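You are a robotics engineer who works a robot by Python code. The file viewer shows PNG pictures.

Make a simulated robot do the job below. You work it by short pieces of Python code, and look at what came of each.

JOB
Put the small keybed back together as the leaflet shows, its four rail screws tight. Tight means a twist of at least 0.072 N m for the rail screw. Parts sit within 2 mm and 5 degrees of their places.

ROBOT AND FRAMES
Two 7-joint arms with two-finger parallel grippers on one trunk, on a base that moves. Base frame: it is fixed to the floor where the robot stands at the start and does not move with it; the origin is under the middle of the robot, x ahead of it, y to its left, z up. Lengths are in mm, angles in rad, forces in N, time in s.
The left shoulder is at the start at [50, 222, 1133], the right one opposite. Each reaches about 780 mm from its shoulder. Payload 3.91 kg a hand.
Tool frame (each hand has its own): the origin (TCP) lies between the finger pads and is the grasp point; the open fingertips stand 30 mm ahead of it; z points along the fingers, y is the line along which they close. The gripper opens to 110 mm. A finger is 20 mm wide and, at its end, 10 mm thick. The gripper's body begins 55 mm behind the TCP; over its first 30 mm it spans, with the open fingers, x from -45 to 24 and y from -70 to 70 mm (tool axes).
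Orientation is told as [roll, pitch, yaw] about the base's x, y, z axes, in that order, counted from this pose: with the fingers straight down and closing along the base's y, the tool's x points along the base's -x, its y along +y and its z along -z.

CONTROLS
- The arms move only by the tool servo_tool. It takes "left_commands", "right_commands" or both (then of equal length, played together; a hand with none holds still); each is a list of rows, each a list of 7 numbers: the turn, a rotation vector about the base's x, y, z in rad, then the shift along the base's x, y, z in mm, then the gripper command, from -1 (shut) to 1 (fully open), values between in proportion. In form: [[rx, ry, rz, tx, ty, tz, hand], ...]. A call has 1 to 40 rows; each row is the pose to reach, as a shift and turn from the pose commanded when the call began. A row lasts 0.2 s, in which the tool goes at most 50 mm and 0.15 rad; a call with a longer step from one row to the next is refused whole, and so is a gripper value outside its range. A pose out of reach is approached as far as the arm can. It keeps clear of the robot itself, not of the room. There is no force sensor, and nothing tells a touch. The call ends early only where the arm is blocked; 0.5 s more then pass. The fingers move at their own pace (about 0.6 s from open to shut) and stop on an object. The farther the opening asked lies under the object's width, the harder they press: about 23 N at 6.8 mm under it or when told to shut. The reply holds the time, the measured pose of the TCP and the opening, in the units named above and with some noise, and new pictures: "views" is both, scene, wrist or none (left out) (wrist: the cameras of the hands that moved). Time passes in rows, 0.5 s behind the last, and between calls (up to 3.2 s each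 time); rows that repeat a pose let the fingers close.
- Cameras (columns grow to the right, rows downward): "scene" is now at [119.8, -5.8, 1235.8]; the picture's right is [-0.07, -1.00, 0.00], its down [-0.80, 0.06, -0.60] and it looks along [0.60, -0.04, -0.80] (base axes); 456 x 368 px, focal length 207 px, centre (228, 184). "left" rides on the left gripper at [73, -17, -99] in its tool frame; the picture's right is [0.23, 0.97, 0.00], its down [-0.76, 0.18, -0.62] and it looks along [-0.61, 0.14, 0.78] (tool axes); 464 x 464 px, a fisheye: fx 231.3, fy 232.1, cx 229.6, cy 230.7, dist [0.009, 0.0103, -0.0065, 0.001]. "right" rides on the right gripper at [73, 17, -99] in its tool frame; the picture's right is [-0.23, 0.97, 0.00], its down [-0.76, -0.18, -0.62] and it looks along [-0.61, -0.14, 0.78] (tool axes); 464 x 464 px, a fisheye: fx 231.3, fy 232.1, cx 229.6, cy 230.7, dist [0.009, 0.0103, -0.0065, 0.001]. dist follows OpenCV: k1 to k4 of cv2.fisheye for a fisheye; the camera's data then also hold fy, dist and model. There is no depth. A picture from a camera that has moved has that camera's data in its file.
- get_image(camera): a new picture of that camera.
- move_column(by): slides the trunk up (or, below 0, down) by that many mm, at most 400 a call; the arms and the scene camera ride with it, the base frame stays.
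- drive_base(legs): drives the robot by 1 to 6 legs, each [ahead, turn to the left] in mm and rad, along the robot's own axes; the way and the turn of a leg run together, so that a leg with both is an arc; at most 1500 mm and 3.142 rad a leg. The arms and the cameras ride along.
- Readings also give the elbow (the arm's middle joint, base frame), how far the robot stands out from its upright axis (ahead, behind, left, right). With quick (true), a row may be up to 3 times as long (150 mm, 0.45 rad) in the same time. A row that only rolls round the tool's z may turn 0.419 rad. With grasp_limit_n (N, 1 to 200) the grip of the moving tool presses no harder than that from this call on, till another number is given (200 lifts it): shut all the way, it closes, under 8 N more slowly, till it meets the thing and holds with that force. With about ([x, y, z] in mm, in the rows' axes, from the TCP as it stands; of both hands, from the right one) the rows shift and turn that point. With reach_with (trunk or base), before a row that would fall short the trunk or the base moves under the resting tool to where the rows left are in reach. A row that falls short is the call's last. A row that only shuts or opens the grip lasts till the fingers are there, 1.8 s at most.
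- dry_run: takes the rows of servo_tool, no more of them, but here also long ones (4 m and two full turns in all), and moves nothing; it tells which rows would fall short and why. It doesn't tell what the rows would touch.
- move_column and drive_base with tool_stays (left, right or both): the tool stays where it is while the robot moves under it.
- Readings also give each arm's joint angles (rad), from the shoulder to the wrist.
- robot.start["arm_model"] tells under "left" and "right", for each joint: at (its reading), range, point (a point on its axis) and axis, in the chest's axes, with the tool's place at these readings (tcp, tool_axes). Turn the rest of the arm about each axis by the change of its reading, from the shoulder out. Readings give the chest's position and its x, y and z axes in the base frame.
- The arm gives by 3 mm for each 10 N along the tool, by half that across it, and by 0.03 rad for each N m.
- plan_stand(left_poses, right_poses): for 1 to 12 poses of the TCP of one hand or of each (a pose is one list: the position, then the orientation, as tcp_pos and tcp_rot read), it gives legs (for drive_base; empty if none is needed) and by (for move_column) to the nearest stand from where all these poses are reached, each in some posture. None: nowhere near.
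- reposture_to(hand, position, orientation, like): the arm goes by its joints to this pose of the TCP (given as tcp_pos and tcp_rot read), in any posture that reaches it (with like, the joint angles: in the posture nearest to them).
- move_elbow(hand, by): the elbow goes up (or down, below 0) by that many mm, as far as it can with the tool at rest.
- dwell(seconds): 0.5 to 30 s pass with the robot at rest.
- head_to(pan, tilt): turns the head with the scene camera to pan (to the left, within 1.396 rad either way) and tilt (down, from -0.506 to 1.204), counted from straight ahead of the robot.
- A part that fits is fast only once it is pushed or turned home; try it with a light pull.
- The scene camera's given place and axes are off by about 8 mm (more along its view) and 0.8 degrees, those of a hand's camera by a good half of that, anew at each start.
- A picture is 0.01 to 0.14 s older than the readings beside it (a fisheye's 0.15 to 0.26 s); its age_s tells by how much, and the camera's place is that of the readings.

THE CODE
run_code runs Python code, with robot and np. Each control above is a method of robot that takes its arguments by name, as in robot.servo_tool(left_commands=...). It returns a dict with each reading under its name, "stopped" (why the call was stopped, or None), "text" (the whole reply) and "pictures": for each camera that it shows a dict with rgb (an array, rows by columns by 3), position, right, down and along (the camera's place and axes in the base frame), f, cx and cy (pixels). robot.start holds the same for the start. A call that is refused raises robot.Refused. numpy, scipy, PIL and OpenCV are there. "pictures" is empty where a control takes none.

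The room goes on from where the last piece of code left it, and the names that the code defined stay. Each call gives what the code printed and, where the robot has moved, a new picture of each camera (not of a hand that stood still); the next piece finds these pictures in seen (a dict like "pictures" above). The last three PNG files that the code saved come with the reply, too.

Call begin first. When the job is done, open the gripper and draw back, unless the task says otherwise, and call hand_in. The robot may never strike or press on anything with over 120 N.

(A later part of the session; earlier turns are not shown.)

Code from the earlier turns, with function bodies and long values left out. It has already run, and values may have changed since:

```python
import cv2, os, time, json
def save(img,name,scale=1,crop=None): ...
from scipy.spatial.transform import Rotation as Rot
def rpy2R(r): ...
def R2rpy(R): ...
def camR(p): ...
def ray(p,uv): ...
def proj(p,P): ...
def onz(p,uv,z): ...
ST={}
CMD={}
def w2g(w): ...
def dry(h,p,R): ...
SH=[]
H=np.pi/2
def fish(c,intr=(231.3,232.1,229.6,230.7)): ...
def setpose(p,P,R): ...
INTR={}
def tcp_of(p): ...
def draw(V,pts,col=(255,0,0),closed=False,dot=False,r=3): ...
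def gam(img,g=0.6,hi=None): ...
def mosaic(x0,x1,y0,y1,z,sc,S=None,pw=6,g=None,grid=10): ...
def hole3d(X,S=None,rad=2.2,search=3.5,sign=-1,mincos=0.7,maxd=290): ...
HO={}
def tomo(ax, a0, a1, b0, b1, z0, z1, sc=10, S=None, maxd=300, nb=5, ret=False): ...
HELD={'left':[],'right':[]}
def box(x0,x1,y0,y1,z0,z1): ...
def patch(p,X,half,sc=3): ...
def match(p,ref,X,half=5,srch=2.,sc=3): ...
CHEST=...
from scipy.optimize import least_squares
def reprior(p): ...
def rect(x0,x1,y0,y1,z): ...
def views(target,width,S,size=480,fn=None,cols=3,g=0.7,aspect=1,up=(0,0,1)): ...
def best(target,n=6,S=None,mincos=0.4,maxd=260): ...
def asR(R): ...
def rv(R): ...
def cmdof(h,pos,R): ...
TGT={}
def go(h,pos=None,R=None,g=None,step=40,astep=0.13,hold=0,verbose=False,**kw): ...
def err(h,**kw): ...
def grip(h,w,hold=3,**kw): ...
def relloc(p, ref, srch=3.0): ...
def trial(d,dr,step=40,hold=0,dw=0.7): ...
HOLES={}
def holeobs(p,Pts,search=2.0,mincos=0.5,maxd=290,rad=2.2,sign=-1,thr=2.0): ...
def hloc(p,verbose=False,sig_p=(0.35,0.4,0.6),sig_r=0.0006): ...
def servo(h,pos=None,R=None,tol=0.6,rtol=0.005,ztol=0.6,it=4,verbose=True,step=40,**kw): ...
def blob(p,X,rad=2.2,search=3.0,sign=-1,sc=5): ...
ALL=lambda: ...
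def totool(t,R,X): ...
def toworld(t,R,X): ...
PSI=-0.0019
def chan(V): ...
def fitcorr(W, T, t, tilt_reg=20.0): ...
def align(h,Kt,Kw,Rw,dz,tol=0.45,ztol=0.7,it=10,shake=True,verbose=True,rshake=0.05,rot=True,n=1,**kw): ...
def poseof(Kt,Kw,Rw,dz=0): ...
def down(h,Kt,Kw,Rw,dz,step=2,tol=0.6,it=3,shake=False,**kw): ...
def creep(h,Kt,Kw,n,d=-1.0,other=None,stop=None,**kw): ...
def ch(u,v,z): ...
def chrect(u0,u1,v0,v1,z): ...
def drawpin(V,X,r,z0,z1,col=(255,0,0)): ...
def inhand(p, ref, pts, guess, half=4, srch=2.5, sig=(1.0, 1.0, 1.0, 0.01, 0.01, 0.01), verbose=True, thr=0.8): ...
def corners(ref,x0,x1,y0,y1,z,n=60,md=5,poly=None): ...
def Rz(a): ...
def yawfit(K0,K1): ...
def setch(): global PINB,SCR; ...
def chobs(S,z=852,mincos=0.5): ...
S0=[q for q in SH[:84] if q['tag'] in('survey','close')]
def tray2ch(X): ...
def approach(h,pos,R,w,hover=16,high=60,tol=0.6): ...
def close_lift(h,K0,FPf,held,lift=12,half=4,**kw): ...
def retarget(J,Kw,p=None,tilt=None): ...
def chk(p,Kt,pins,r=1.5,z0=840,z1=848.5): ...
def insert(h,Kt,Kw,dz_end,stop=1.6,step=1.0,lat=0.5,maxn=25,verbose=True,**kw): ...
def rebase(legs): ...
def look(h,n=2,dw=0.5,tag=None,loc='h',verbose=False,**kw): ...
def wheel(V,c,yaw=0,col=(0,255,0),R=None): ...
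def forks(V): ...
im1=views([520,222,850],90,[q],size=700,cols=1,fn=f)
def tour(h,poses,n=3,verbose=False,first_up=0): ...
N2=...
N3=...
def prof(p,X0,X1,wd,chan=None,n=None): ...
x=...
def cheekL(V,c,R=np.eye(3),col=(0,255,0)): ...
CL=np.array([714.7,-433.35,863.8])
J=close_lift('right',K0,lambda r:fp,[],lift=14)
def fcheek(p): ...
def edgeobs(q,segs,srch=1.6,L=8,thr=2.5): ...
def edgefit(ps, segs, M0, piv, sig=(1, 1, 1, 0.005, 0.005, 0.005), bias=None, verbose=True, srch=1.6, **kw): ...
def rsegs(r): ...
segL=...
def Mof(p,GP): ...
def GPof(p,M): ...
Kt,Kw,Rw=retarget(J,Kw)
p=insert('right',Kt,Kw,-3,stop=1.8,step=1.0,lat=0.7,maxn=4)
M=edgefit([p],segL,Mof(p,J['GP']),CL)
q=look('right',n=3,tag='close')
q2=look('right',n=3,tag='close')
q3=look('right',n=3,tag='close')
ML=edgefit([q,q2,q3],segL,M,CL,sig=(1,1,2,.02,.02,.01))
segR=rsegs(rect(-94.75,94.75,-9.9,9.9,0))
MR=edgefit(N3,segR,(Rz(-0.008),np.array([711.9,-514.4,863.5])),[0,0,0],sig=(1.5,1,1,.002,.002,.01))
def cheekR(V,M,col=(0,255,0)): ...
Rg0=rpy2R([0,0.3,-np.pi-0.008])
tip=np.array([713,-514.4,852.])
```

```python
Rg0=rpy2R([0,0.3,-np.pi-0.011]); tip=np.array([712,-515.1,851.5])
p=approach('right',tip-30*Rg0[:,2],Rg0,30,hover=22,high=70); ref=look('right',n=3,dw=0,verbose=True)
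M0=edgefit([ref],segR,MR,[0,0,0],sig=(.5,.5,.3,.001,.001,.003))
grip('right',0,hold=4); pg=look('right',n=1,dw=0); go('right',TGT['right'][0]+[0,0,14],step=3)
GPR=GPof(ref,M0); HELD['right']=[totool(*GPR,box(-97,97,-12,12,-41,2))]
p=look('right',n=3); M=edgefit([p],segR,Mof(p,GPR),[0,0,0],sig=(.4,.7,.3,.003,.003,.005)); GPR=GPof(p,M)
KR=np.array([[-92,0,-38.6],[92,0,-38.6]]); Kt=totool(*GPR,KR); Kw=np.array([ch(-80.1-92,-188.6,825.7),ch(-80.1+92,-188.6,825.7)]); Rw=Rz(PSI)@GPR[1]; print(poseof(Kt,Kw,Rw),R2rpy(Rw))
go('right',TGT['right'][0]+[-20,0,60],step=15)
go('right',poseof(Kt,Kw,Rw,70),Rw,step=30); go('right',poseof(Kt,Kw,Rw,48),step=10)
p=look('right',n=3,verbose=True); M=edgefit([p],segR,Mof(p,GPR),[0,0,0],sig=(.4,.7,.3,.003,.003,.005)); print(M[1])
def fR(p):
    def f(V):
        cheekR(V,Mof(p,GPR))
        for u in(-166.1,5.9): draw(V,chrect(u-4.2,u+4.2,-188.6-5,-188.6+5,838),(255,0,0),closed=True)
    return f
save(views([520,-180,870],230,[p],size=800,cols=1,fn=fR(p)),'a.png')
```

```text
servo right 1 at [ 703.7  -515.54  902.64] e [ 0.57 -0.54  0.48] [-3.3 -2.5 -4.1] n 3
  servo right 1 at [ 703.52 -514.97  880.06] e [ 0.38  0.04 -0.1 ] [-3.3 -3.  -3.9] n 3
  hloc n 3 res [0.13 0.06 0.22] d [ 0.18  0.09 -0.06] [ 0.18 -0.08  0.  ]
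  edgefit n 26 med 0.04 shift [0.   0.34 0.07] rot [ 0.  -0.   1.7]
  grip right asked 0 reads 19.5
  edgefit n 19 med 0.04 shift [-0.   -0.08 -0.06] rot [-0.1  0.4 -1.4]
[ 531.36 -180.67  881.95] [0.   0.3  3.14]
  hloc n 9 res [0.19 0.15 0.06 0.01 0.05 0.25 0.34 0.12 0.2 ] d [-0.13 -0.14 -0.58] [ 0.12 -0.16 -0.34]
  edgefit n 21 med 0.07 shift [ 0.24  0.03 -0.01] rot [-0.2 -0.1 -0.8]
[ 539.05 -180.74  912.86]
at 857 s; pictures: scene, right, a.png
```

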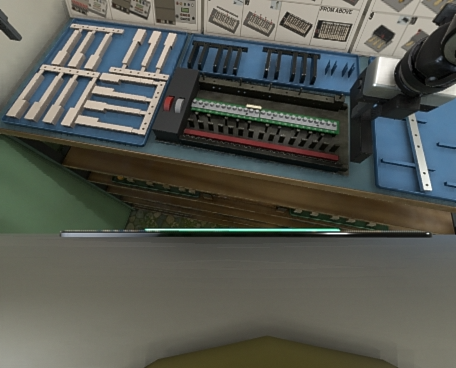

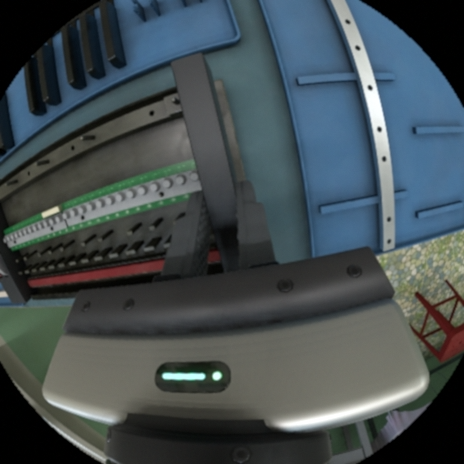

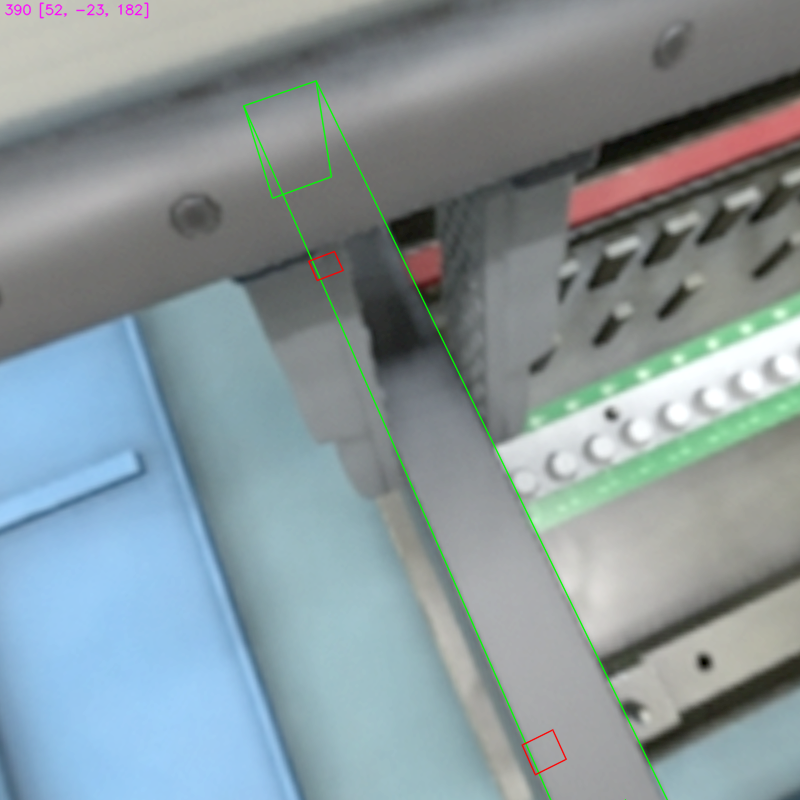

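```python
Sx=[q for q in N2+[x for x in SH[140:245] if x['tag']=='close'] if q['position'][1]<-20]
for u in(-166.1,5.9):
    Ml=edgefit(Sx,rsegs(rect(-4.1,4.1,-5,5,0)),(Rz(PSI),ch(u,-188.6,838)),[0,0,0],sig=(1,1,.5,1e-4,1e-4,1e-4),srch=1.0)
    Mo=edgefit([q for q in S0 if abs(q['position'][1]+180)<130],rsegs(rect(-4.1,4.1,-5,5,0)),(Rz(PSI),ch(u,-188.6,838)+[1.2,-0.25,0]),[0,0,0],sig=(1,1,.5,1e-4,1e-4,1e-4),srch=1.0)
GPR=GPof(p,M); Kt=totool(*GPR,KR); Rw=Rz(PSI)@GPR[1]; go('right',poseof(Kt,Kw,Rw,48),Rw)
p=align('right',Kt,Kw,Rw,48,tol=0.7,ztol=1.0,rshake=0.04)
```

```text
edgefit n 22 med 0.19 shift [ 0.5  -0.27 -0.29] rot [-0.  0. -0.]
  edgefit n 38 med 0.25 shift [ 0.57  0.03 -0.09] rot [-0. -0. -0.]
  edgefit n 27 med 0.15 shift [0.19 0.1  0.03] rot [ 0.  0. -0.]
  edgefit n 40 med 0.30 shift [ 0.26  0.34 -0.07] rot [-0.  0. -0.]
  align 0 mean [-0.27 -0.31  0.8 ] lat 0.54 latr 0.15 zspread 0.32 er [-1.3 -1.7 -1.6] n 9
  align 1 mean [ 0.54  0.84 -0.57] lat 1.14 latr 0.16 zspread 0.33 er [-1.7 -1.8 -1.7] n 9
  align 2 mean [-0.33 -0.37  0.42] lat 0.61 latr 0.14 zspread 0.46 er [-1.5 -2.5 -1.5] n 9
at 860 s; pictures: scene
```

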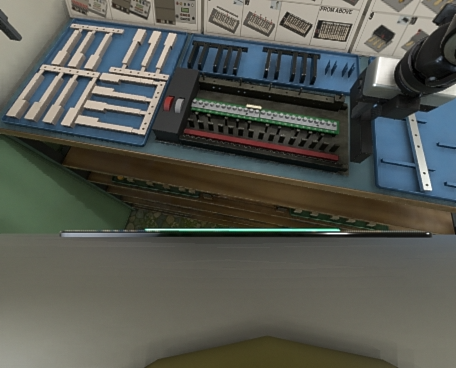

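```python
Kw=Kw+[0.35,0,0]; go('right',poseof(Kt,Kw,Rw,48),Rw)
p=down('right',Kt,Kw,Rw,36,step=3,tol=0.6,it=3)
p=insert('right',Kt,Kw,15,stop=2.2,step=3,lat=0.45,verbose=False); print(p['e'])
if p['e'][:,2].mean()<16: p=insert('right',Kt,Kw,-3,stop=2.0,step=1.3,lat=0.55)
M=edgefit([p],segR,Mof(p,GPR),[0,0,0],sig=(.4,.7,.6,.003,.01,.005)); print(M[1])
save(views([560,-180,850],170,[p],size=700,cols=1,fn=fR(p)),'a.png')
```

```text
align 0 mean [-0.05 -0.3  -0.65] lat 0.46 latr 0.15 zspread 0.33 er [-2.  -1.8 -1.7] n 9
  reached
[[ 0.43 -0.16 14.67]
 [ 0.43 -0.47 15.28]]
  ins [ 0.45 -0.17 13.81] lat 0.55 lag 0.09 er [-2.6 -2.4 -1.6] n 8
  ins [ 0.44 -0.18 12.64] lat 0.55 lag 0.22 er [-2.  -2.8 -1.4] n 8
  ins [ 0.41 -0.04 10.41] lat 0.44 lag -0.71 er [-2.5 -2.4 -1.5] n 8
  ins [-0.06 -0.61  9.69] lat 0.63 lag -0.16 er [-0.5 -5.5  0.1] n 8
  ins [ 0.13 -0.3   8.42] lat 0.35 lag -0.11 er [-1.7 -3.5 -0.3] n 8
  ins [ 0.13 -0.29  8.33] lat 0.38 lag 1.11 er [-1.3 -2.3 -0.8] n 8
  ins [ 0.14 -0.23  6.05] lat 0.36 lag 0.13 er [-1.4 -2.5 -1.1] n 7
  ins [ 0.29 -0.14  4.35] lat 0.38 lag -0.27 er [-2.4 -2.2 -1.1] n 7
  ins [ 0.3  -0.14  3.15] lat 0.39 lag -0.17 er [-2.3 -3.  -1.2] n 7
  ins [ 0.35 -0.11  1.99] lat 0.43 lag -0.03 er [-2.4 -1.8 -1.6] n 7
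  ins [ 0.33 -0.11  0.78] lat 0.40 lag 0.06 er [-2.1 -2.4 -1.3] n 7
  ins [ 0.3  -0.08 -0.5 ] lat 0.36 lag 0.08 er [-2.7 -2.2 -1.3] n 7
  ins [ 0.75 -0.04 -1.08] lat 0.78 lag 0.80 er [ 0.  -2.3 -1.8] n 7
  ins [ 0.78 -0.1  -1.1 ] lat 0.81 lag 2.07 er [ 0.1 -3.5 -1.6] n 7
  resistance
  edgefit n 20 med 0.07 shift [ 0.18 -0.12 -0.09] rot [-0.2  0.6 -1.8]
[ 540.72 -180.7   863.11]
at 883 s; pictures: scene, right, a.png
```

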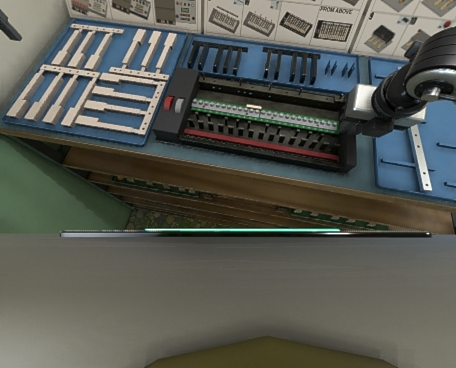

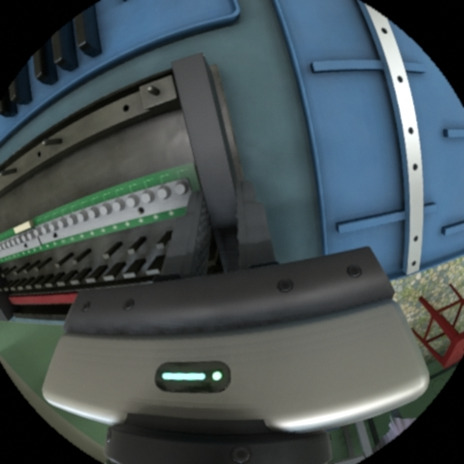

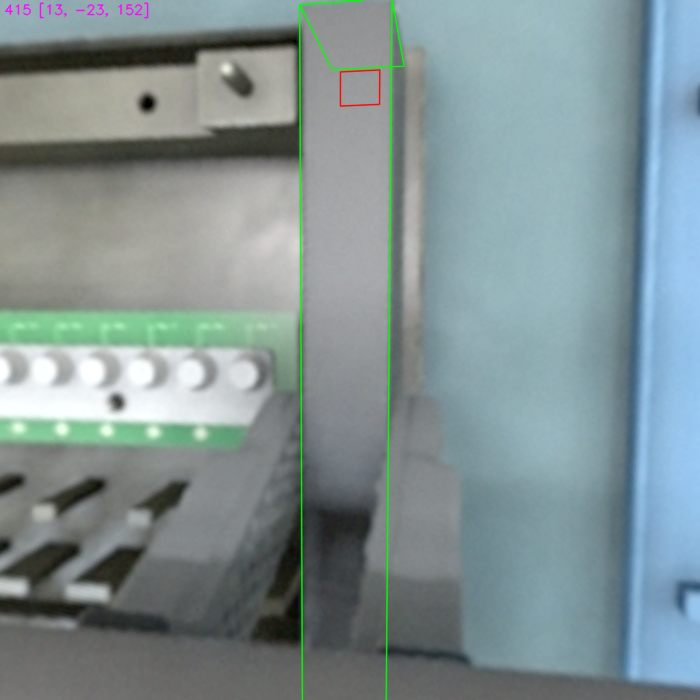

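```python
go('right',TGT['right'][0]+[0,0,2],g=w2g(26),hold=3); HELD['right']=[]
go('right',TGT['right'][0]+[0,0,30],step=5); go('right',[540,-200,960],[0,0,-2.4],g=1); go('right',[520,-250,1000],[0,0,-H])
rebase([[0,-0.2]])
N4=tour('right',[([560,-130,935],[0,0,-H]),([640,-90,930],[0,0,-H]),([730,-110,925],[0,0,-H]),([720,-40,925],[0,0,-H]),([740,-70,920],[0,0.5,-H-1.3]),([650,-50,925],[0,0,-3.14]),([640,-50,915],[0,-0.35,-3.14]),([700,-50,925],[0,0,0]),([750,-50,905],[0,-0.7,0])])
go('right',[560,-280,990],[0,0,-0.5])
N5=tour('left',[([600,250,960],[0,0,H]),([650,110,930],[0,0,H]),([720,110,925],[0,0,H]),([730,230,925],[0,0,H]),([750,170,920],[0,0.5,H+1.3]),([650,130,925],[0,0,3.14]),([640,110,915],[0,-0.35,3.14]),([720,170,925],[0,0,0]),([750,170,905],[0,-0.7,0])])
go('left',[560,300,990],[0,0,0.5])
print(chobs(N4+N5))
save(tomo('x',600,660,-110,-80,815,875,12,S=N4+N5+S0),'a.png')
save(views([735,-40,840],170,[N4[3],N4[-1],N4[2],N4[4]],size=720,cols=2),'b.png')
```

```text
None [110.5, -0.2, 0.004] [112.7, 1.0, 1157.8] [1.0, 0.0045, 0.0] [488.0, 293.0, 563.0, 575.0]
skip [720, -40, 925] [0, 0, -1.5707963267948966] right hand would fall short: row 1 (row 1: the arm is stretched; short by 12.0 mm and 0.0 rad; the last pose i
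[[416.     2.     0.     1.76   0.59]
 [416.     3.     0.     1.76   0.58]
 [417.     1.     0.     0.54   0.19]
 [417.     2.     0.     0.42  -0.1 ]
 [417.     3.     0.     0.49  -0.09]
 [418.     2.     0.     0.88   0.19]
 [420.     2.     0.    -0.76   1.01]
 [421.     1.     0.     0.14   0.81]
 [421.     2.     0.     0.04   0.24]
 [421.     3.     0.    -0.23  -0.29]
 [422.     1.     0.     0.93  -0.04]
 [422.     2.     0.     0.88   0.09]
 [422.     3.     0.     1.16   0.49]
 [424.     0.     9.    -0.17  -0.11]
 [425.     0.     0.     0.7    1.36]
 [425.     1.     0.     0.17   1.24]
 [425.     2.     0.     0.61   0.8 ]
 [426.     1.     0.     0.14   0.31]
 [426.     2.     0.     0.14   0.29]
 [427.     0.     2.    -0.48   0.34]
 [429.     0.     4.    -0.1    0.15]
 [429.     2.     4.     0.11   0.13]
 [430.     0.     6.    -0.2   -0.22]
 [430.     1.     6.     0.03  -0.27]
 [430.     2.     6.     0.09  -0.59]
 [431.     0.     6.     0.21   0.03]
 [431.     1.     6.     0.41   0.03]]
29 views [-39.  61.] [((612.4), (851.1), 83), ((613.3), (826.0), 65), ((629.8), (852.6), 100), ((631.9), (816.1), 55), ((631.9), (856.0), 68), ((634.8), (861.9), 56), ((635.2), (848.8), 52), ((635.2), (859.9), 61), ((635.7), (844.4), 75), ((635.8), (822.1), 50), ((635.8), (837.2), 60), ((635.9), (839.5), 58), ((637.2), (824.1), 58), ((637.8), (847.5), 66), ((638.2), (842.8), 61), ((639.5), (828.2), 57), ((639.8), (845.0), 66), ((642.0), (848.1), 53), ((642.6), (833.2), 64), ((644.1), (850.8), 57), ((645.8), (857.7), 50), ((651.4), (860.4), 51), ((654.0), (868.3), 54), ((655.9), (866.4), 61)]
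at 936 s; pictures: scene, right, left, a.png, b.png
```

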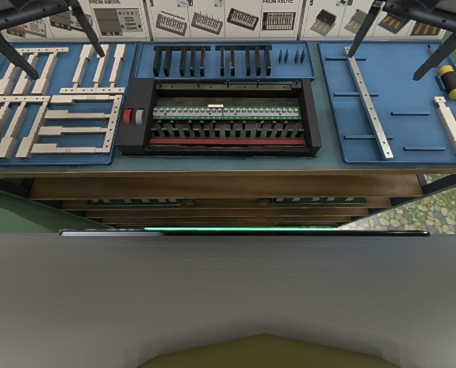

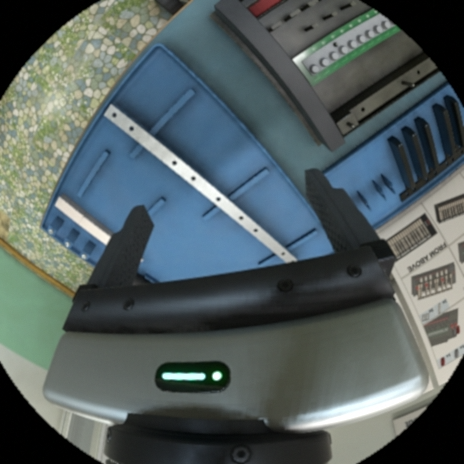

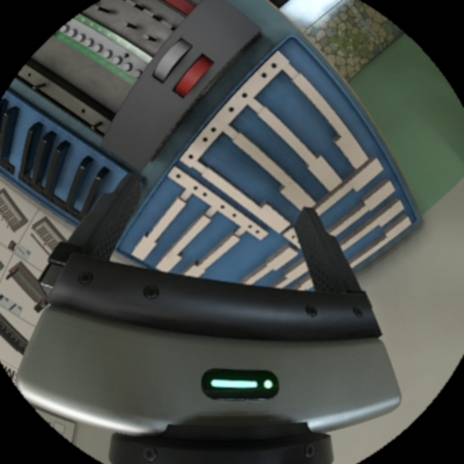

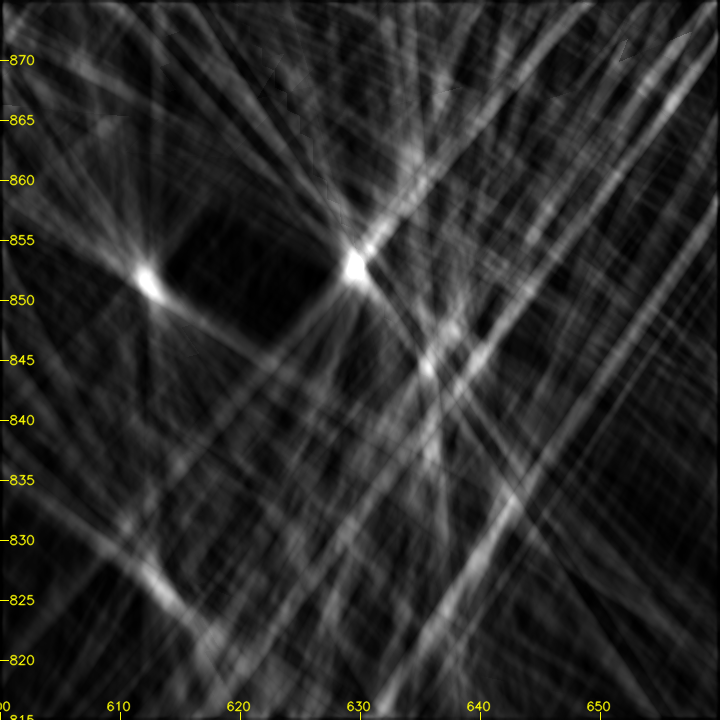

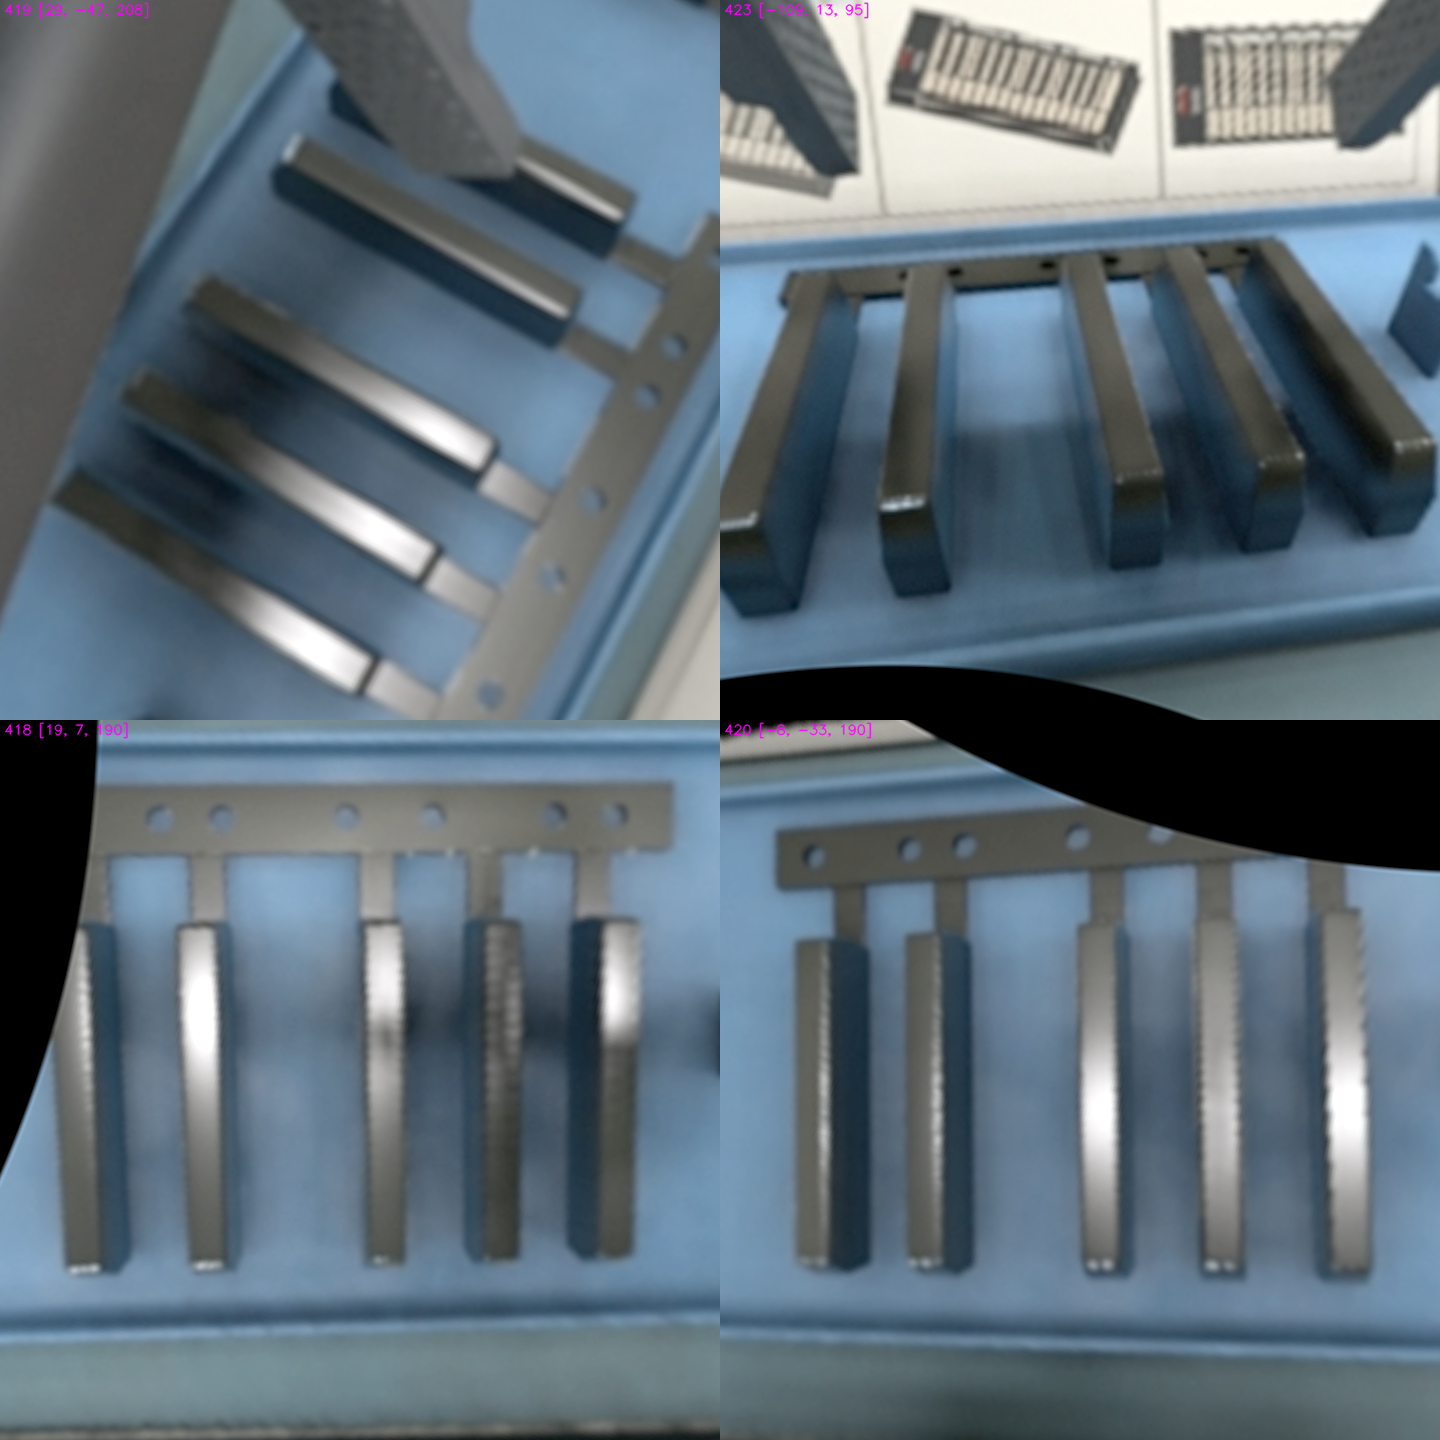

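```python
for q in N4+N5:
    q['chest']=dict(CHEST); q['wfk']=CHEST['w']; reprior(q); hloc(q)
print(chobs(N4+N5)[:,3:].mean(0))
OFFS=np.array([0,27,42,72,93,123,138.])
def comb3d(name,p0,yaw,z,S,**kw):
    out=[]
    for o in OFFS:
        X,n,e=hole3d([p0[0]+o*np.sin(yaw),p0[1]-o*np.cos(yaw),z],S=S,**kw); out.append(X); print(name,X,n,e)
    HO[name]=np.array(out)
comb3d('b2',[792,32.7],0.018,827,N4+N5,sign=1,rad=2.2,mincos=0.75)
comb3d('b1',[781,238],0.012,827,N4+N5,sign=1,rad=2.2,mincos=0.75)
save(np.vstack([tomo('y',40,-70,705,745,818,860,11,S=N4+N5),tomo('x',680,790,-46,-43,818,860,11,S=N4+N5)]),'a.png')
save(mosaic(665,810,-130,260,847,3.7,S=N4+N5,g=0.8),'b.png')
```

```text
[0.31 0.25]
b2 [nan nan nan] 0 0
b2 [797.05   7.87 825.87] 8 0.28
b2 [nan nan nan] 0 0
b2 [791.64 -36.67 832.32] 2 0.34
b2 [nan nan nan] 0 0
b2 [nan nan nan] 0 0
b2 [nan nan nan] 0 0
b1 [nan nan nan] 0 0
b1 [782.34 212.43 826.62] 2 0.11
b1 [783.47 197.5  824.87] 3 0.33
b1 [783.57 167.65 825.87] 2 0.18
b1 [783.67 146.44 826.09] 3 0.2
b1 [785.14 116.7  825.09] 3 0.4
b1 [783.72 101.78 826.62] 3 0.27
12 views [-44.  21.] [((-69.0), (856.1), 72), ((-68.7), (845.5), 100), ((-68.0), (833.5), 70), ((-51.5), (859.6), 98), ((-50.1), (849.5), 95), ((-49.6), (846.8), 80), ((-48.5), (839.6), 78), ((-45.5), (820.5), 86), ((-42.9), (855.8), 69), ((-41.9), (845.9), 72), ((-11.3), (853.7), 69), ((-8.2), (846.6), 94), ((-0.4), (846.4), 88), ((1.6), (825.6), 67), ((6.1), (853.8), 73), ((11.5), (859.6), 78), ((18.8), (826.0), 81), ((20.4), (845.9), 98), ((20.5), (850.0), 95), ((27.4), (822.1), 83), ((27.9), (859.2), 74), ((28.2), (847.2), 95), ((31.6), (829.3), 76), ((32.7), (831.5), 75)]
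9 views [-8. 49.] [((680.4), (840.0), 61), ((680.6), (850.0), 56), ((682.1), (836.8), 55), ((684.7), (859.0), 66), ((686.0), (830.1), 63), ((687.2), (833.5), 59), ((688.2), (826.2), 99), ((688.7), (828.7), 69), ((692.5), (848.7), 100), ((693.2), (841.9), 59), ((694.1), (846.5), 95), ((695.1), (849.9), 56), ((697.6), (840.6), 64), ((699.1), (838.8), 58), ((708.7), (826.3), 55), ((758.1), (856.0), 58), ((763.7), (859.6), 63), ((768.9), (849.5), 59), ((769.6), (857.0), 57), ((770.5), (848.5), 72), ((771.2), (856.0), 71), ((771.5), (851.1), 56), ((771.8), (847.6), 82), ((786.4), (839.1), 56)]
at 936 s; pictures: a.png, b.png
```

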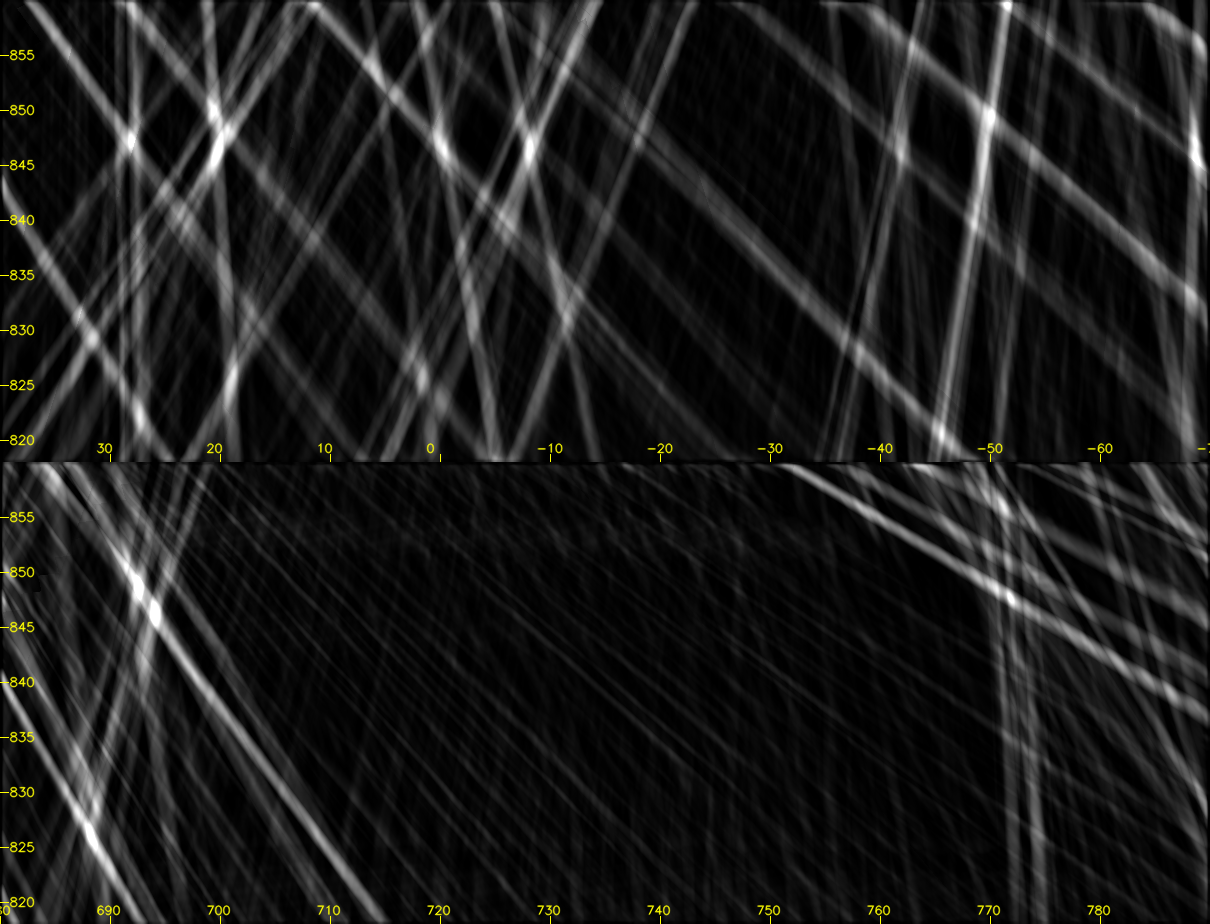

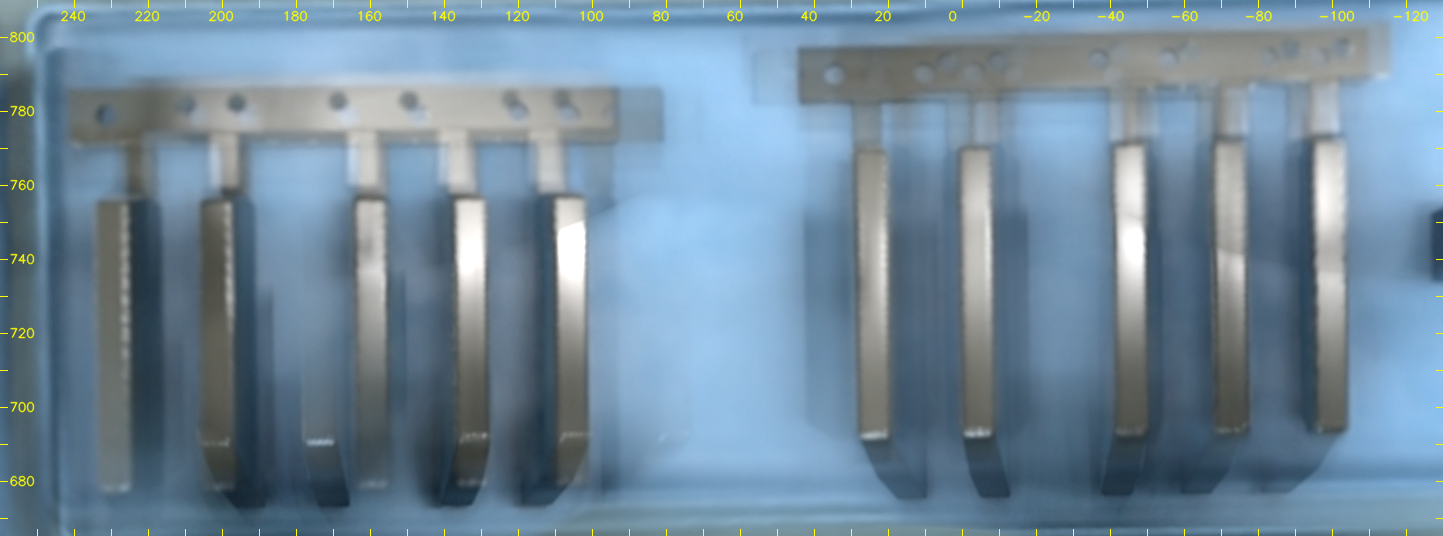

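```python
OFFS=np.array([0,27,42,72,93,123,138.])*1.0007
def combpts(x,offs=None):
    o=OFFS if offs is None else np.array(offs); sl=x[4] if len(x)>4 else 0
    return np.c_[x[0]+o*np.sin(x[2]),x[1]-o*np.cos(x[2]),x[3]+sl*o]
def combfit(S,x0,sign=-1,sig=(2,2,.02,1.,1e-4),offs=None,mincos=0.7,search=3.,use=None,verbose=True,rad=2.4,thr=1.5):
    x0=np.r_[x0,0][:5].astype(float); x=x0.copy()
    for rep in range(2):
        Pp=combpts(x,offs); obs=[(q,i,b) for q in S for i,b in holeobs(q,Pp,search=search if rep==0 else 1.5,mincos=mincos,sign=sign,rad=rad,thr=thr,maxd=260) if use is None or i in use]
        def rs(x):
            Pp=combpts(x,offs); o=[]
            for q,i,b in obs:
                d=b-q['position']; o.append((q['position']+d*(Pp[i,2]-q['position'][2])/d[2]-Pp[i])[:2])
            return np.array(o)
        w=np.ones(len(obs))
        for k in range(5):
            x=least_squares(lambda x:np.r_[(rs(x)*w[:,None]).ravel()/0.2,(x-x0)/np.array(sig)],x,x_scale=[1,1,.01,1,.01]).x; en=np.linalg.norm(rs(x),axis=1); w=1/np.sqrt(1+(en/max(.35,0.6**k))**4)
    if verbose: print('  combfit n',len(obs),'med %.2f'%np.median(en),'hole0',x[:2],'yaw %.4f z %.2f slope %.4f'%tuple(x[2:]))
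    return x
XB2=combfit(N4+N5+S0,[796.6,34.9,0.02,826],sign=1); XB1=combfit(N4+N5+S0,[782,239.4,0.015,826],sign=1)
def fc(V):
    for x in(XB1,XB2):
        for X in combpts(x): draw(V,X+2.5*np.c_[np.cos(np.linspace(0,6.29,20)),np.sin(np.linspace(0,6.29,20)),np.zeros(20)],(255,0,0))
save(np.vstack([views([797,-35,826],180,[N4[2]],size=1400,cols=1,fn=fc,aspect=5,up=(1,0,0)),views([783,170,826],180,[N5[3]],size=1400,cols=1,fn=fc,aspect=5,up=(1,0,0))]),'a.png')
for h,pos in(('right',[745,-45.5,857]),('left',[731,159.8,857])):
    for pit in(0,0.25): print(h,pit,dry(h,np.array(pos)-[pit*30,0,0],[0,pit,-3.12 if h=='right' else 3.14])[:120])
```

```text
combfit n 26 med 0.15 hole0 [796.3  34.9] yaw 0.0163 z 826.22 slope 0.0000
  combfit n 17 med 0.24 hole0 [782.58 239.51] yaw 0.0131 z 825.86 slope 0.0000
right 0 right hand would fall short: row 1 (row 1: the arm is stretched; short by 40.0 mm and 0.314 rad; no clear posture reache
right 0.25 every row is in reach
left 0 every row is in reach
left 0.25 every row is in reach
at 936 s; pictures: scene, a.png
```

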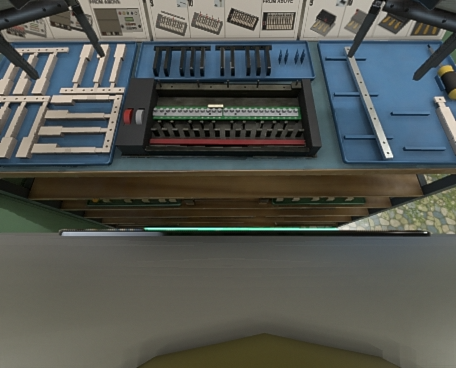

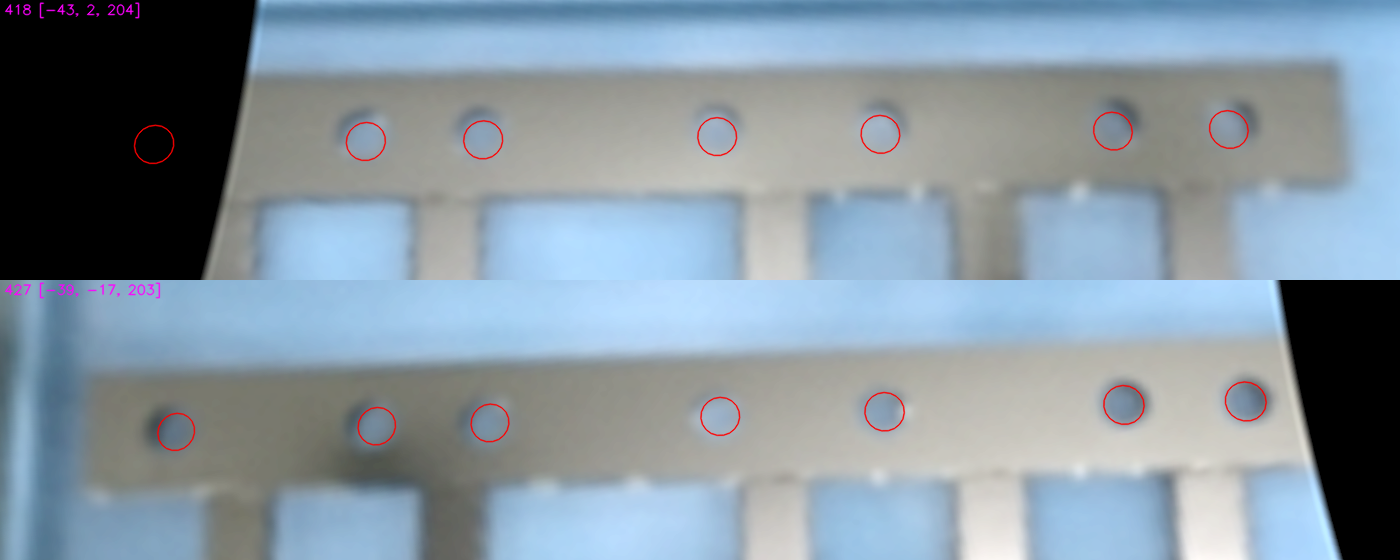

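```python
LOCAL={'left':None,'right':None}
def localmap(ref,ref2,zone=None,n=160,zr=(821,880)):
    g=np.log(ref['rgb'].astype(np.float32).mean(2)+15); m=cv2.erode(ref['mask'],np.ones((19,19)))
    c=cv2.goodFeaturesToTrack(g,400,0.01,7,mask=m,blockSize=7).reshape(-1,2); out=[]; zs=np.arange(zr[0],zr[1],2.5)
    for uv in c:
        d=ray(ref,uv)
        if d[2]>-0.55: continue
        X=onz(ref,uv,850)
        if not (zone or (lambda X:436<X[0]<645 and -200<X[1]<250))(X): continue
        a=patch(ref,X,4,2)
        if a is None: continue
        sc=[]
        for z in zs:
            Xz=onz(ref,uv,z); a=patch(ref,Xz,4,2); b=patch(ref2,Xz,4,2)
            sc.append(-1 if a is None or b is None else float(cv2.matchTemplate(a,b,cv2.TM_CCOEFF_NORMED)[0,0]))
        sc=np.array(sc); i=int(sc.argmax())
        if sc[i]>0.85 and 0<i<len(zs)-1 and min(sc[i-1],sc[i+1])>0 and sc[i]-sc.min()>0.15:
            out.append(onz(ref,uv,zs[i]+1.25*(sc[i-1]-sc[i+1])/(sc[i-1]-2*sc[i]+sc[i+1])))
        if len(out)>=n: break
    return dict(ref=ref,X=np.array(out))
def lloc(p,L,verbose=False):
    P0_,R0_=p['prior']; P1,R1=p['position'].copy(),camR(p); obs=[]
    for X in L['X']:
        r=match(p,L['ref'],X,half=4,srch=2.0)
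        if r is not None and r[1]>0.82: obs.append((X,proj(p,r[0])))
    if len(obs)<5:
        if verbose: print('  lloc: only',len(obs))
        return
    X=np.array([o[0] for o in obs]); uv0=np.array([o[1] for o in obs]); I=INTR[p['name']]; x=np.r_[P1-P0_,rv(R0_.T@R1)]; Wp=1/np.r_[.7,.7,.8,[.0009]*3]; st=np.r_[[1e-3]*3,[1e-6]*3]
    f=lambda x:(fish((X-P0_-x[:3])@(R0_@Rot.from_rotvec(x[3:]).as_matrix()),I)-uv0)
    for it in range(9):
        e=f(x); en=np.linalg.norm(e,axis=1); w=np.repeat(1/np.sqrt(1+(en/max(0.3,2*0.6**it))**4),2)/(0.2*np.sqrt(max(1,len(obs)/20)))
        J_=np.stack([(f(x+np.eye(6)[k]*st[k])-e).ravel()/st[k] for k in range(6)],1)*w[:,None]
        x-=np.linalg.solve(J_.T@J_+np.diag(Wp**2),J_.T@(e.ravel()*w)+Wp**2*x)
    setpose(p,P0_+x[:3],R0_@Rot.from_rotvec(x[3:]).as_matrix()); p['nloc']=(p.get('nloc'),len(obs),round(float(np.median(en)),2))
    if verbose: print('  lloc n',len(obs),'med %.2f'%np.median(en),'d',x[:3],x[3:]*1000,'vs hloc',p['position']-P1)
_look=look
def look(h,n=2,dw=0.5,tag=None,loc='h',verbose=False,**kw):
    L=LOCAL[h]
    if L is not None and np.linalg.norm(np.array(ST[h+'_tcp_pos'])-L['tcp'])<32:
        p=_look(h,n,dw,tag,None); lloc(p,L,verbose); return p
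    return _look(h,n,dw,tag,loc,verbose,**kw)
def teach(h,pos,R,w=40,side=(0,22,4),**kw):
    LOCAL[h]=None; pos=np.array(pos,float); go(h,pos+[0,0,45],R,g=w2g(w)); go(h,pos+side,step=15); r2=look(h,n=3,dw=0.7,verbose=True); go(h,pos,step=15); r1=look(h,n=4,dw=0.7,verbose=True)
    L=localmap(r1,r2,**kw); L['tcp']=tcp_of(r1)[0]; print('  local map',len(L['X']),'z',np.percentile(L['X'][:,2],[5,25,50,75,95])); go(h,pos+[0,0,50],step=20); return L
PINV=np.array([165.1,72.05,0,-72.05,-165.1])
def pins(z): return np.array([ch(0,v,z) for v in PINV])
def combtarget(octv,z): return np.array([ch(0,(165.1 if octv==0 else 0)-o,z) for o in OFFS])
keep={k:HOLES.pop(k) for k in list(HOLES) if k!='scr'}
LB1=teach('left',ch(-56,165.1-79.5,857+28+21),[0,0,np.pi+PSI],w=14,side=(0,-22,4)); HOLES.update(keep)
r1=LB1['ref']; im=cv2.resize(gam(r1['rgb'],0.7),None,fx=2,fy=2,interpolation=cv2.INTER_CUBIC)
for X in LB1['X']: cv2.circle(im,tuple(np.round(proj(r1,X)*2+0.5).astype(int).tolist()),3,(255,0,0),1)
def fp(V):
    for X in pins(852): drawpin(V,X,2,852,871)
save(np.hstack([im[:600],views(pins(860)[0],40,[r1],size=300,cols=1,fn=fp).repeat(1,0) if False else np.vstack([views(pins(860)[k],36,[r1],size=300,cols=1,fn=fp) for k in(0,1)])]),'a.png')
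```

```text
hloc n 4 res [0.14 0.1  0.08 0.25] d [-0.37 -0.46  0.03] [-0.22 -0.26  0.55]
  hloc n 4 res [0.22 0.06 0.1  0.06] d [ 0.24  0.15 -0.36] [ 0.11 -0.26  0.33]
  local map 85 z [826.62 841.48 846.37 851.31 867.99]
at 945 s; pictures: scene, left, a.png
```

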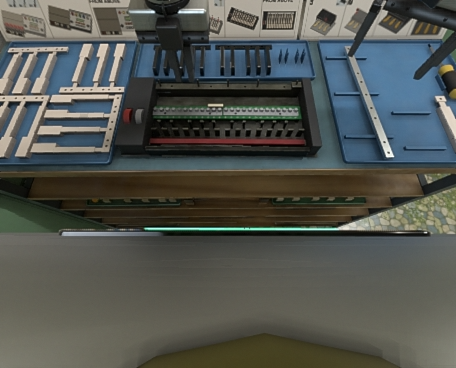

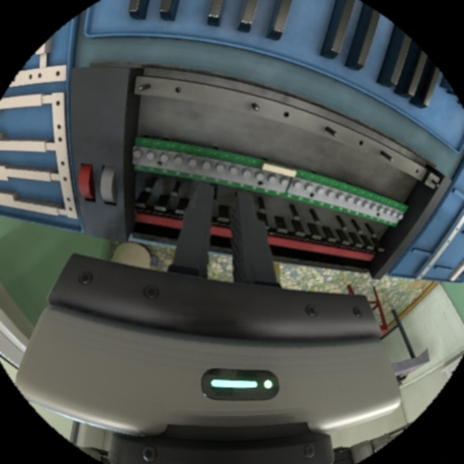

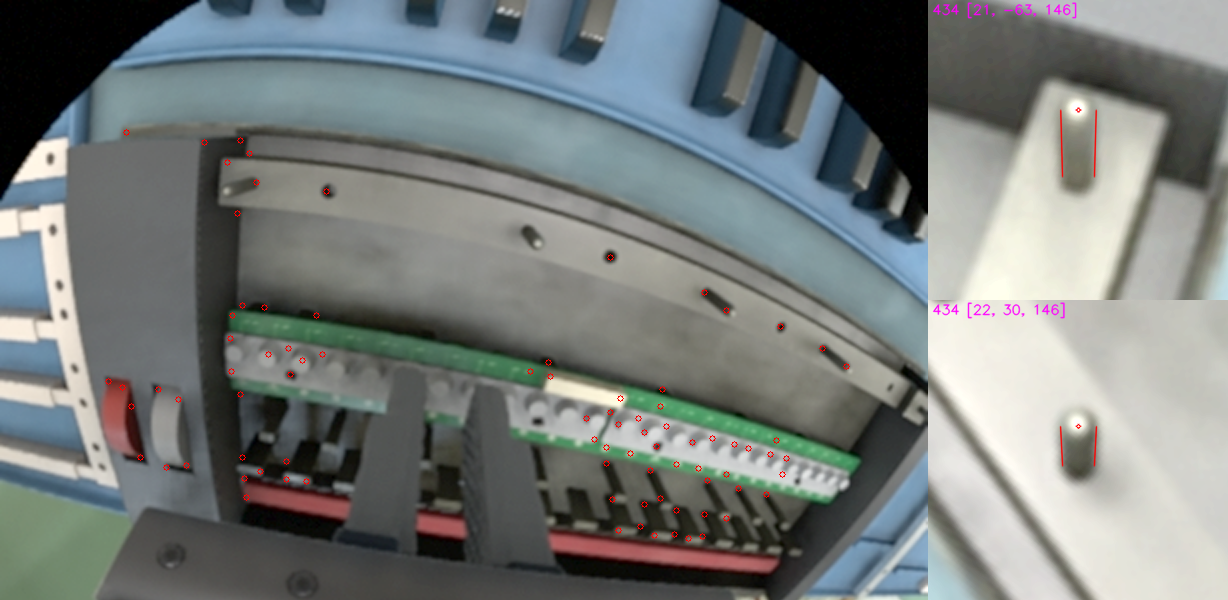

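```python
def onc(x,du,o,z): return np.array([x[0]+du*np.cos(x[2])+o*np.sin(x[2]),x[1]+du*np.sin(x[2])-o*np.cos(x[2]),z])
def Mcomb(x):  # comb frame: origin hole0, x back, y left
    sl=x[4] if len(x)>4 else 0
    return Rz(x[2])@Rot.from_rotvec([-sl,0,0]).as_matrix(),np.array([x[0],x[1],x[3]])
KC=np.c_[np.zeros(7),-OFFS,np.zeros(7)]
BKEY=[9.7,37.8,79.5,106,132.5]
def blackboxes(GP): return [totool(*GP,box(-10,10,-154,13,-3,3))]+[totool(*GP,box(-110,-8,-o-7,-o+7,-3,22)) for o in BKEY]
go('left',onc(XB1,-56,79.4,945),[0,0,np.pi+XB1[2]])
p=approach('left',onc(XB1,-56,79.4,857),[0,0,np.pi+XB1[2]],17,hover=26,high=60)
ref=look('left',n=3,dw=0); x=combfit([ref],XB1,sign=1,sig=(1,1,.003,.3,1e-4)); GPC=GPof(ref,Mcomb(x))
def fcomb(M,r=2.5):
    def f(V):
        for X in KC@M[0].T+M[1]: draw(V,X+r*np.c_[np.cos(np.linspace(0,6.29,20)),np.sin(np.linspace(0,6.29,20)),np.zeros(20)],(255,0,0))
    return f
im1=views([760,165,835],170,[ref],size=720,cols=1,fn=fcomb(Mcomb(x)))
grip('left',0,hold=4); go('left',TGT['left'][0]+[0,0,10],step=2); p=look('left',n=3,dw=1.0)
M=Mof(p,GPC); x2=combfit([p],[*M[1][:2],rv(M[0])[2],M[1][2]],sign=1,sig=(2,1,.01,3,.01)); print('predicted',M[1],rv(M[0]))
save(np.hstack([im1,views([760,165,845],170,[p],size=720,cols=1,fn=fcomb(M))]),'a.png')
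```

```text
servo left 1 at [727.45 159.43 883.48] e [-0.18  0.05  0.48] [-1.9  0.8  0.2] n 3
Traceback (most recent call last):
  File "code90", line 10, in <module>
    p=approach('left',onc(XB1,-56,79.4,857),[0,0,np.pi+XB1[2]],17,hover=26,high=60)
  File "code60", line 6, in approach
    p=servo(h,pos,step=3,tol=tol,it=2,ztol=0.55); return p
  File "code41", line 35, in servo
    if np.abs(e).max()>8 or np.abs(er).max()>0.04: raise RuntimeError('large error %s %s'%(e,er))
                                                   ^^^^^^^^^^^^^^^^^^^^^^^^^^^^^^^^^^^^^^^^^^^^^^
RuntimeError: large error [ 1.7  -1.32 20.54] [ 0.01 -0.    0.  ]
at 952 s; pictures: scene, left
```

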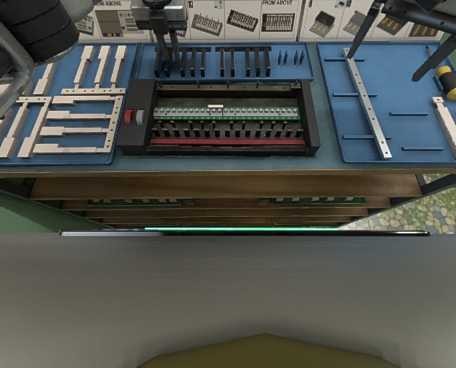

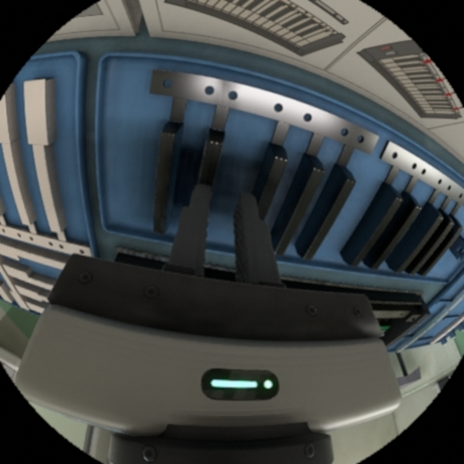

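```python
print(ST['left_tcp_pos'],ST['left_joint angles'],ST['trunk travel left (down, up)'],CMD['left'][0],ST['left_width'])
for q in SH[-4:]: print(q['id'],q['st']['time_s'],q['st']['left_tcp_pos'],q['cmd'][0],q['st']['left_joint angles'],q['st']['trunk travel left (down, up)'],q['st']['left_width'])
go('left',TGT['left'][0]+[0,0,60],step=8); q=look('left',n=2); print(tcp_of(q)[0])
save(np.hstack([mosaic(660,815,40,270,847,2.2,S=[s],g=0.8) for s in SH[-4:-1]]),'a.png'); save(mosaic(660,815,-130,270,835,3.5,S=[q],g=0.8),'b.png')
```

```text
[728.9, 158.4, 878.1] [1.389, 0.07, -1.477, 0.384, -1.726, 1.438, 0.326] [-399.0, 83.0] [728.76 158.54 858.45] 17.7
434 943.7 [561.1, 94.8, 904.4] [564.17  93.68 906.  ] [1.363, 0.497, -1.497, 1.649, -1.752, 1.559, 1.14] [-399.0, 83.0] 14.4
435 948.6 [725.4, 160.3, 880.9] [727.63 159.38 883.  ] [1.398, 0.148, -1.47, 0.531, -1.719, 1.461, 0.391] [-399.0, 83.0] 17.5
436 949.6 [727.0, 159.7, 883.5] [728.76 158.54 884.45] [1.401, 0.14, -1.47, 0.517, -1.717, 1.463, 0.386] [-399.0, 83.0] 17.5
437 952.2 [728.9, 158.4, 878.1] [728.76 158.54 858.45] [1.389, 0.07, -1.477, 0.384, -1.726, 1.438, 0.326] [-399.0, 83.0] 17.7
[728.44 159.17 917.07]
at 955 s; pictures: scene, left, a.png, b.png
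```

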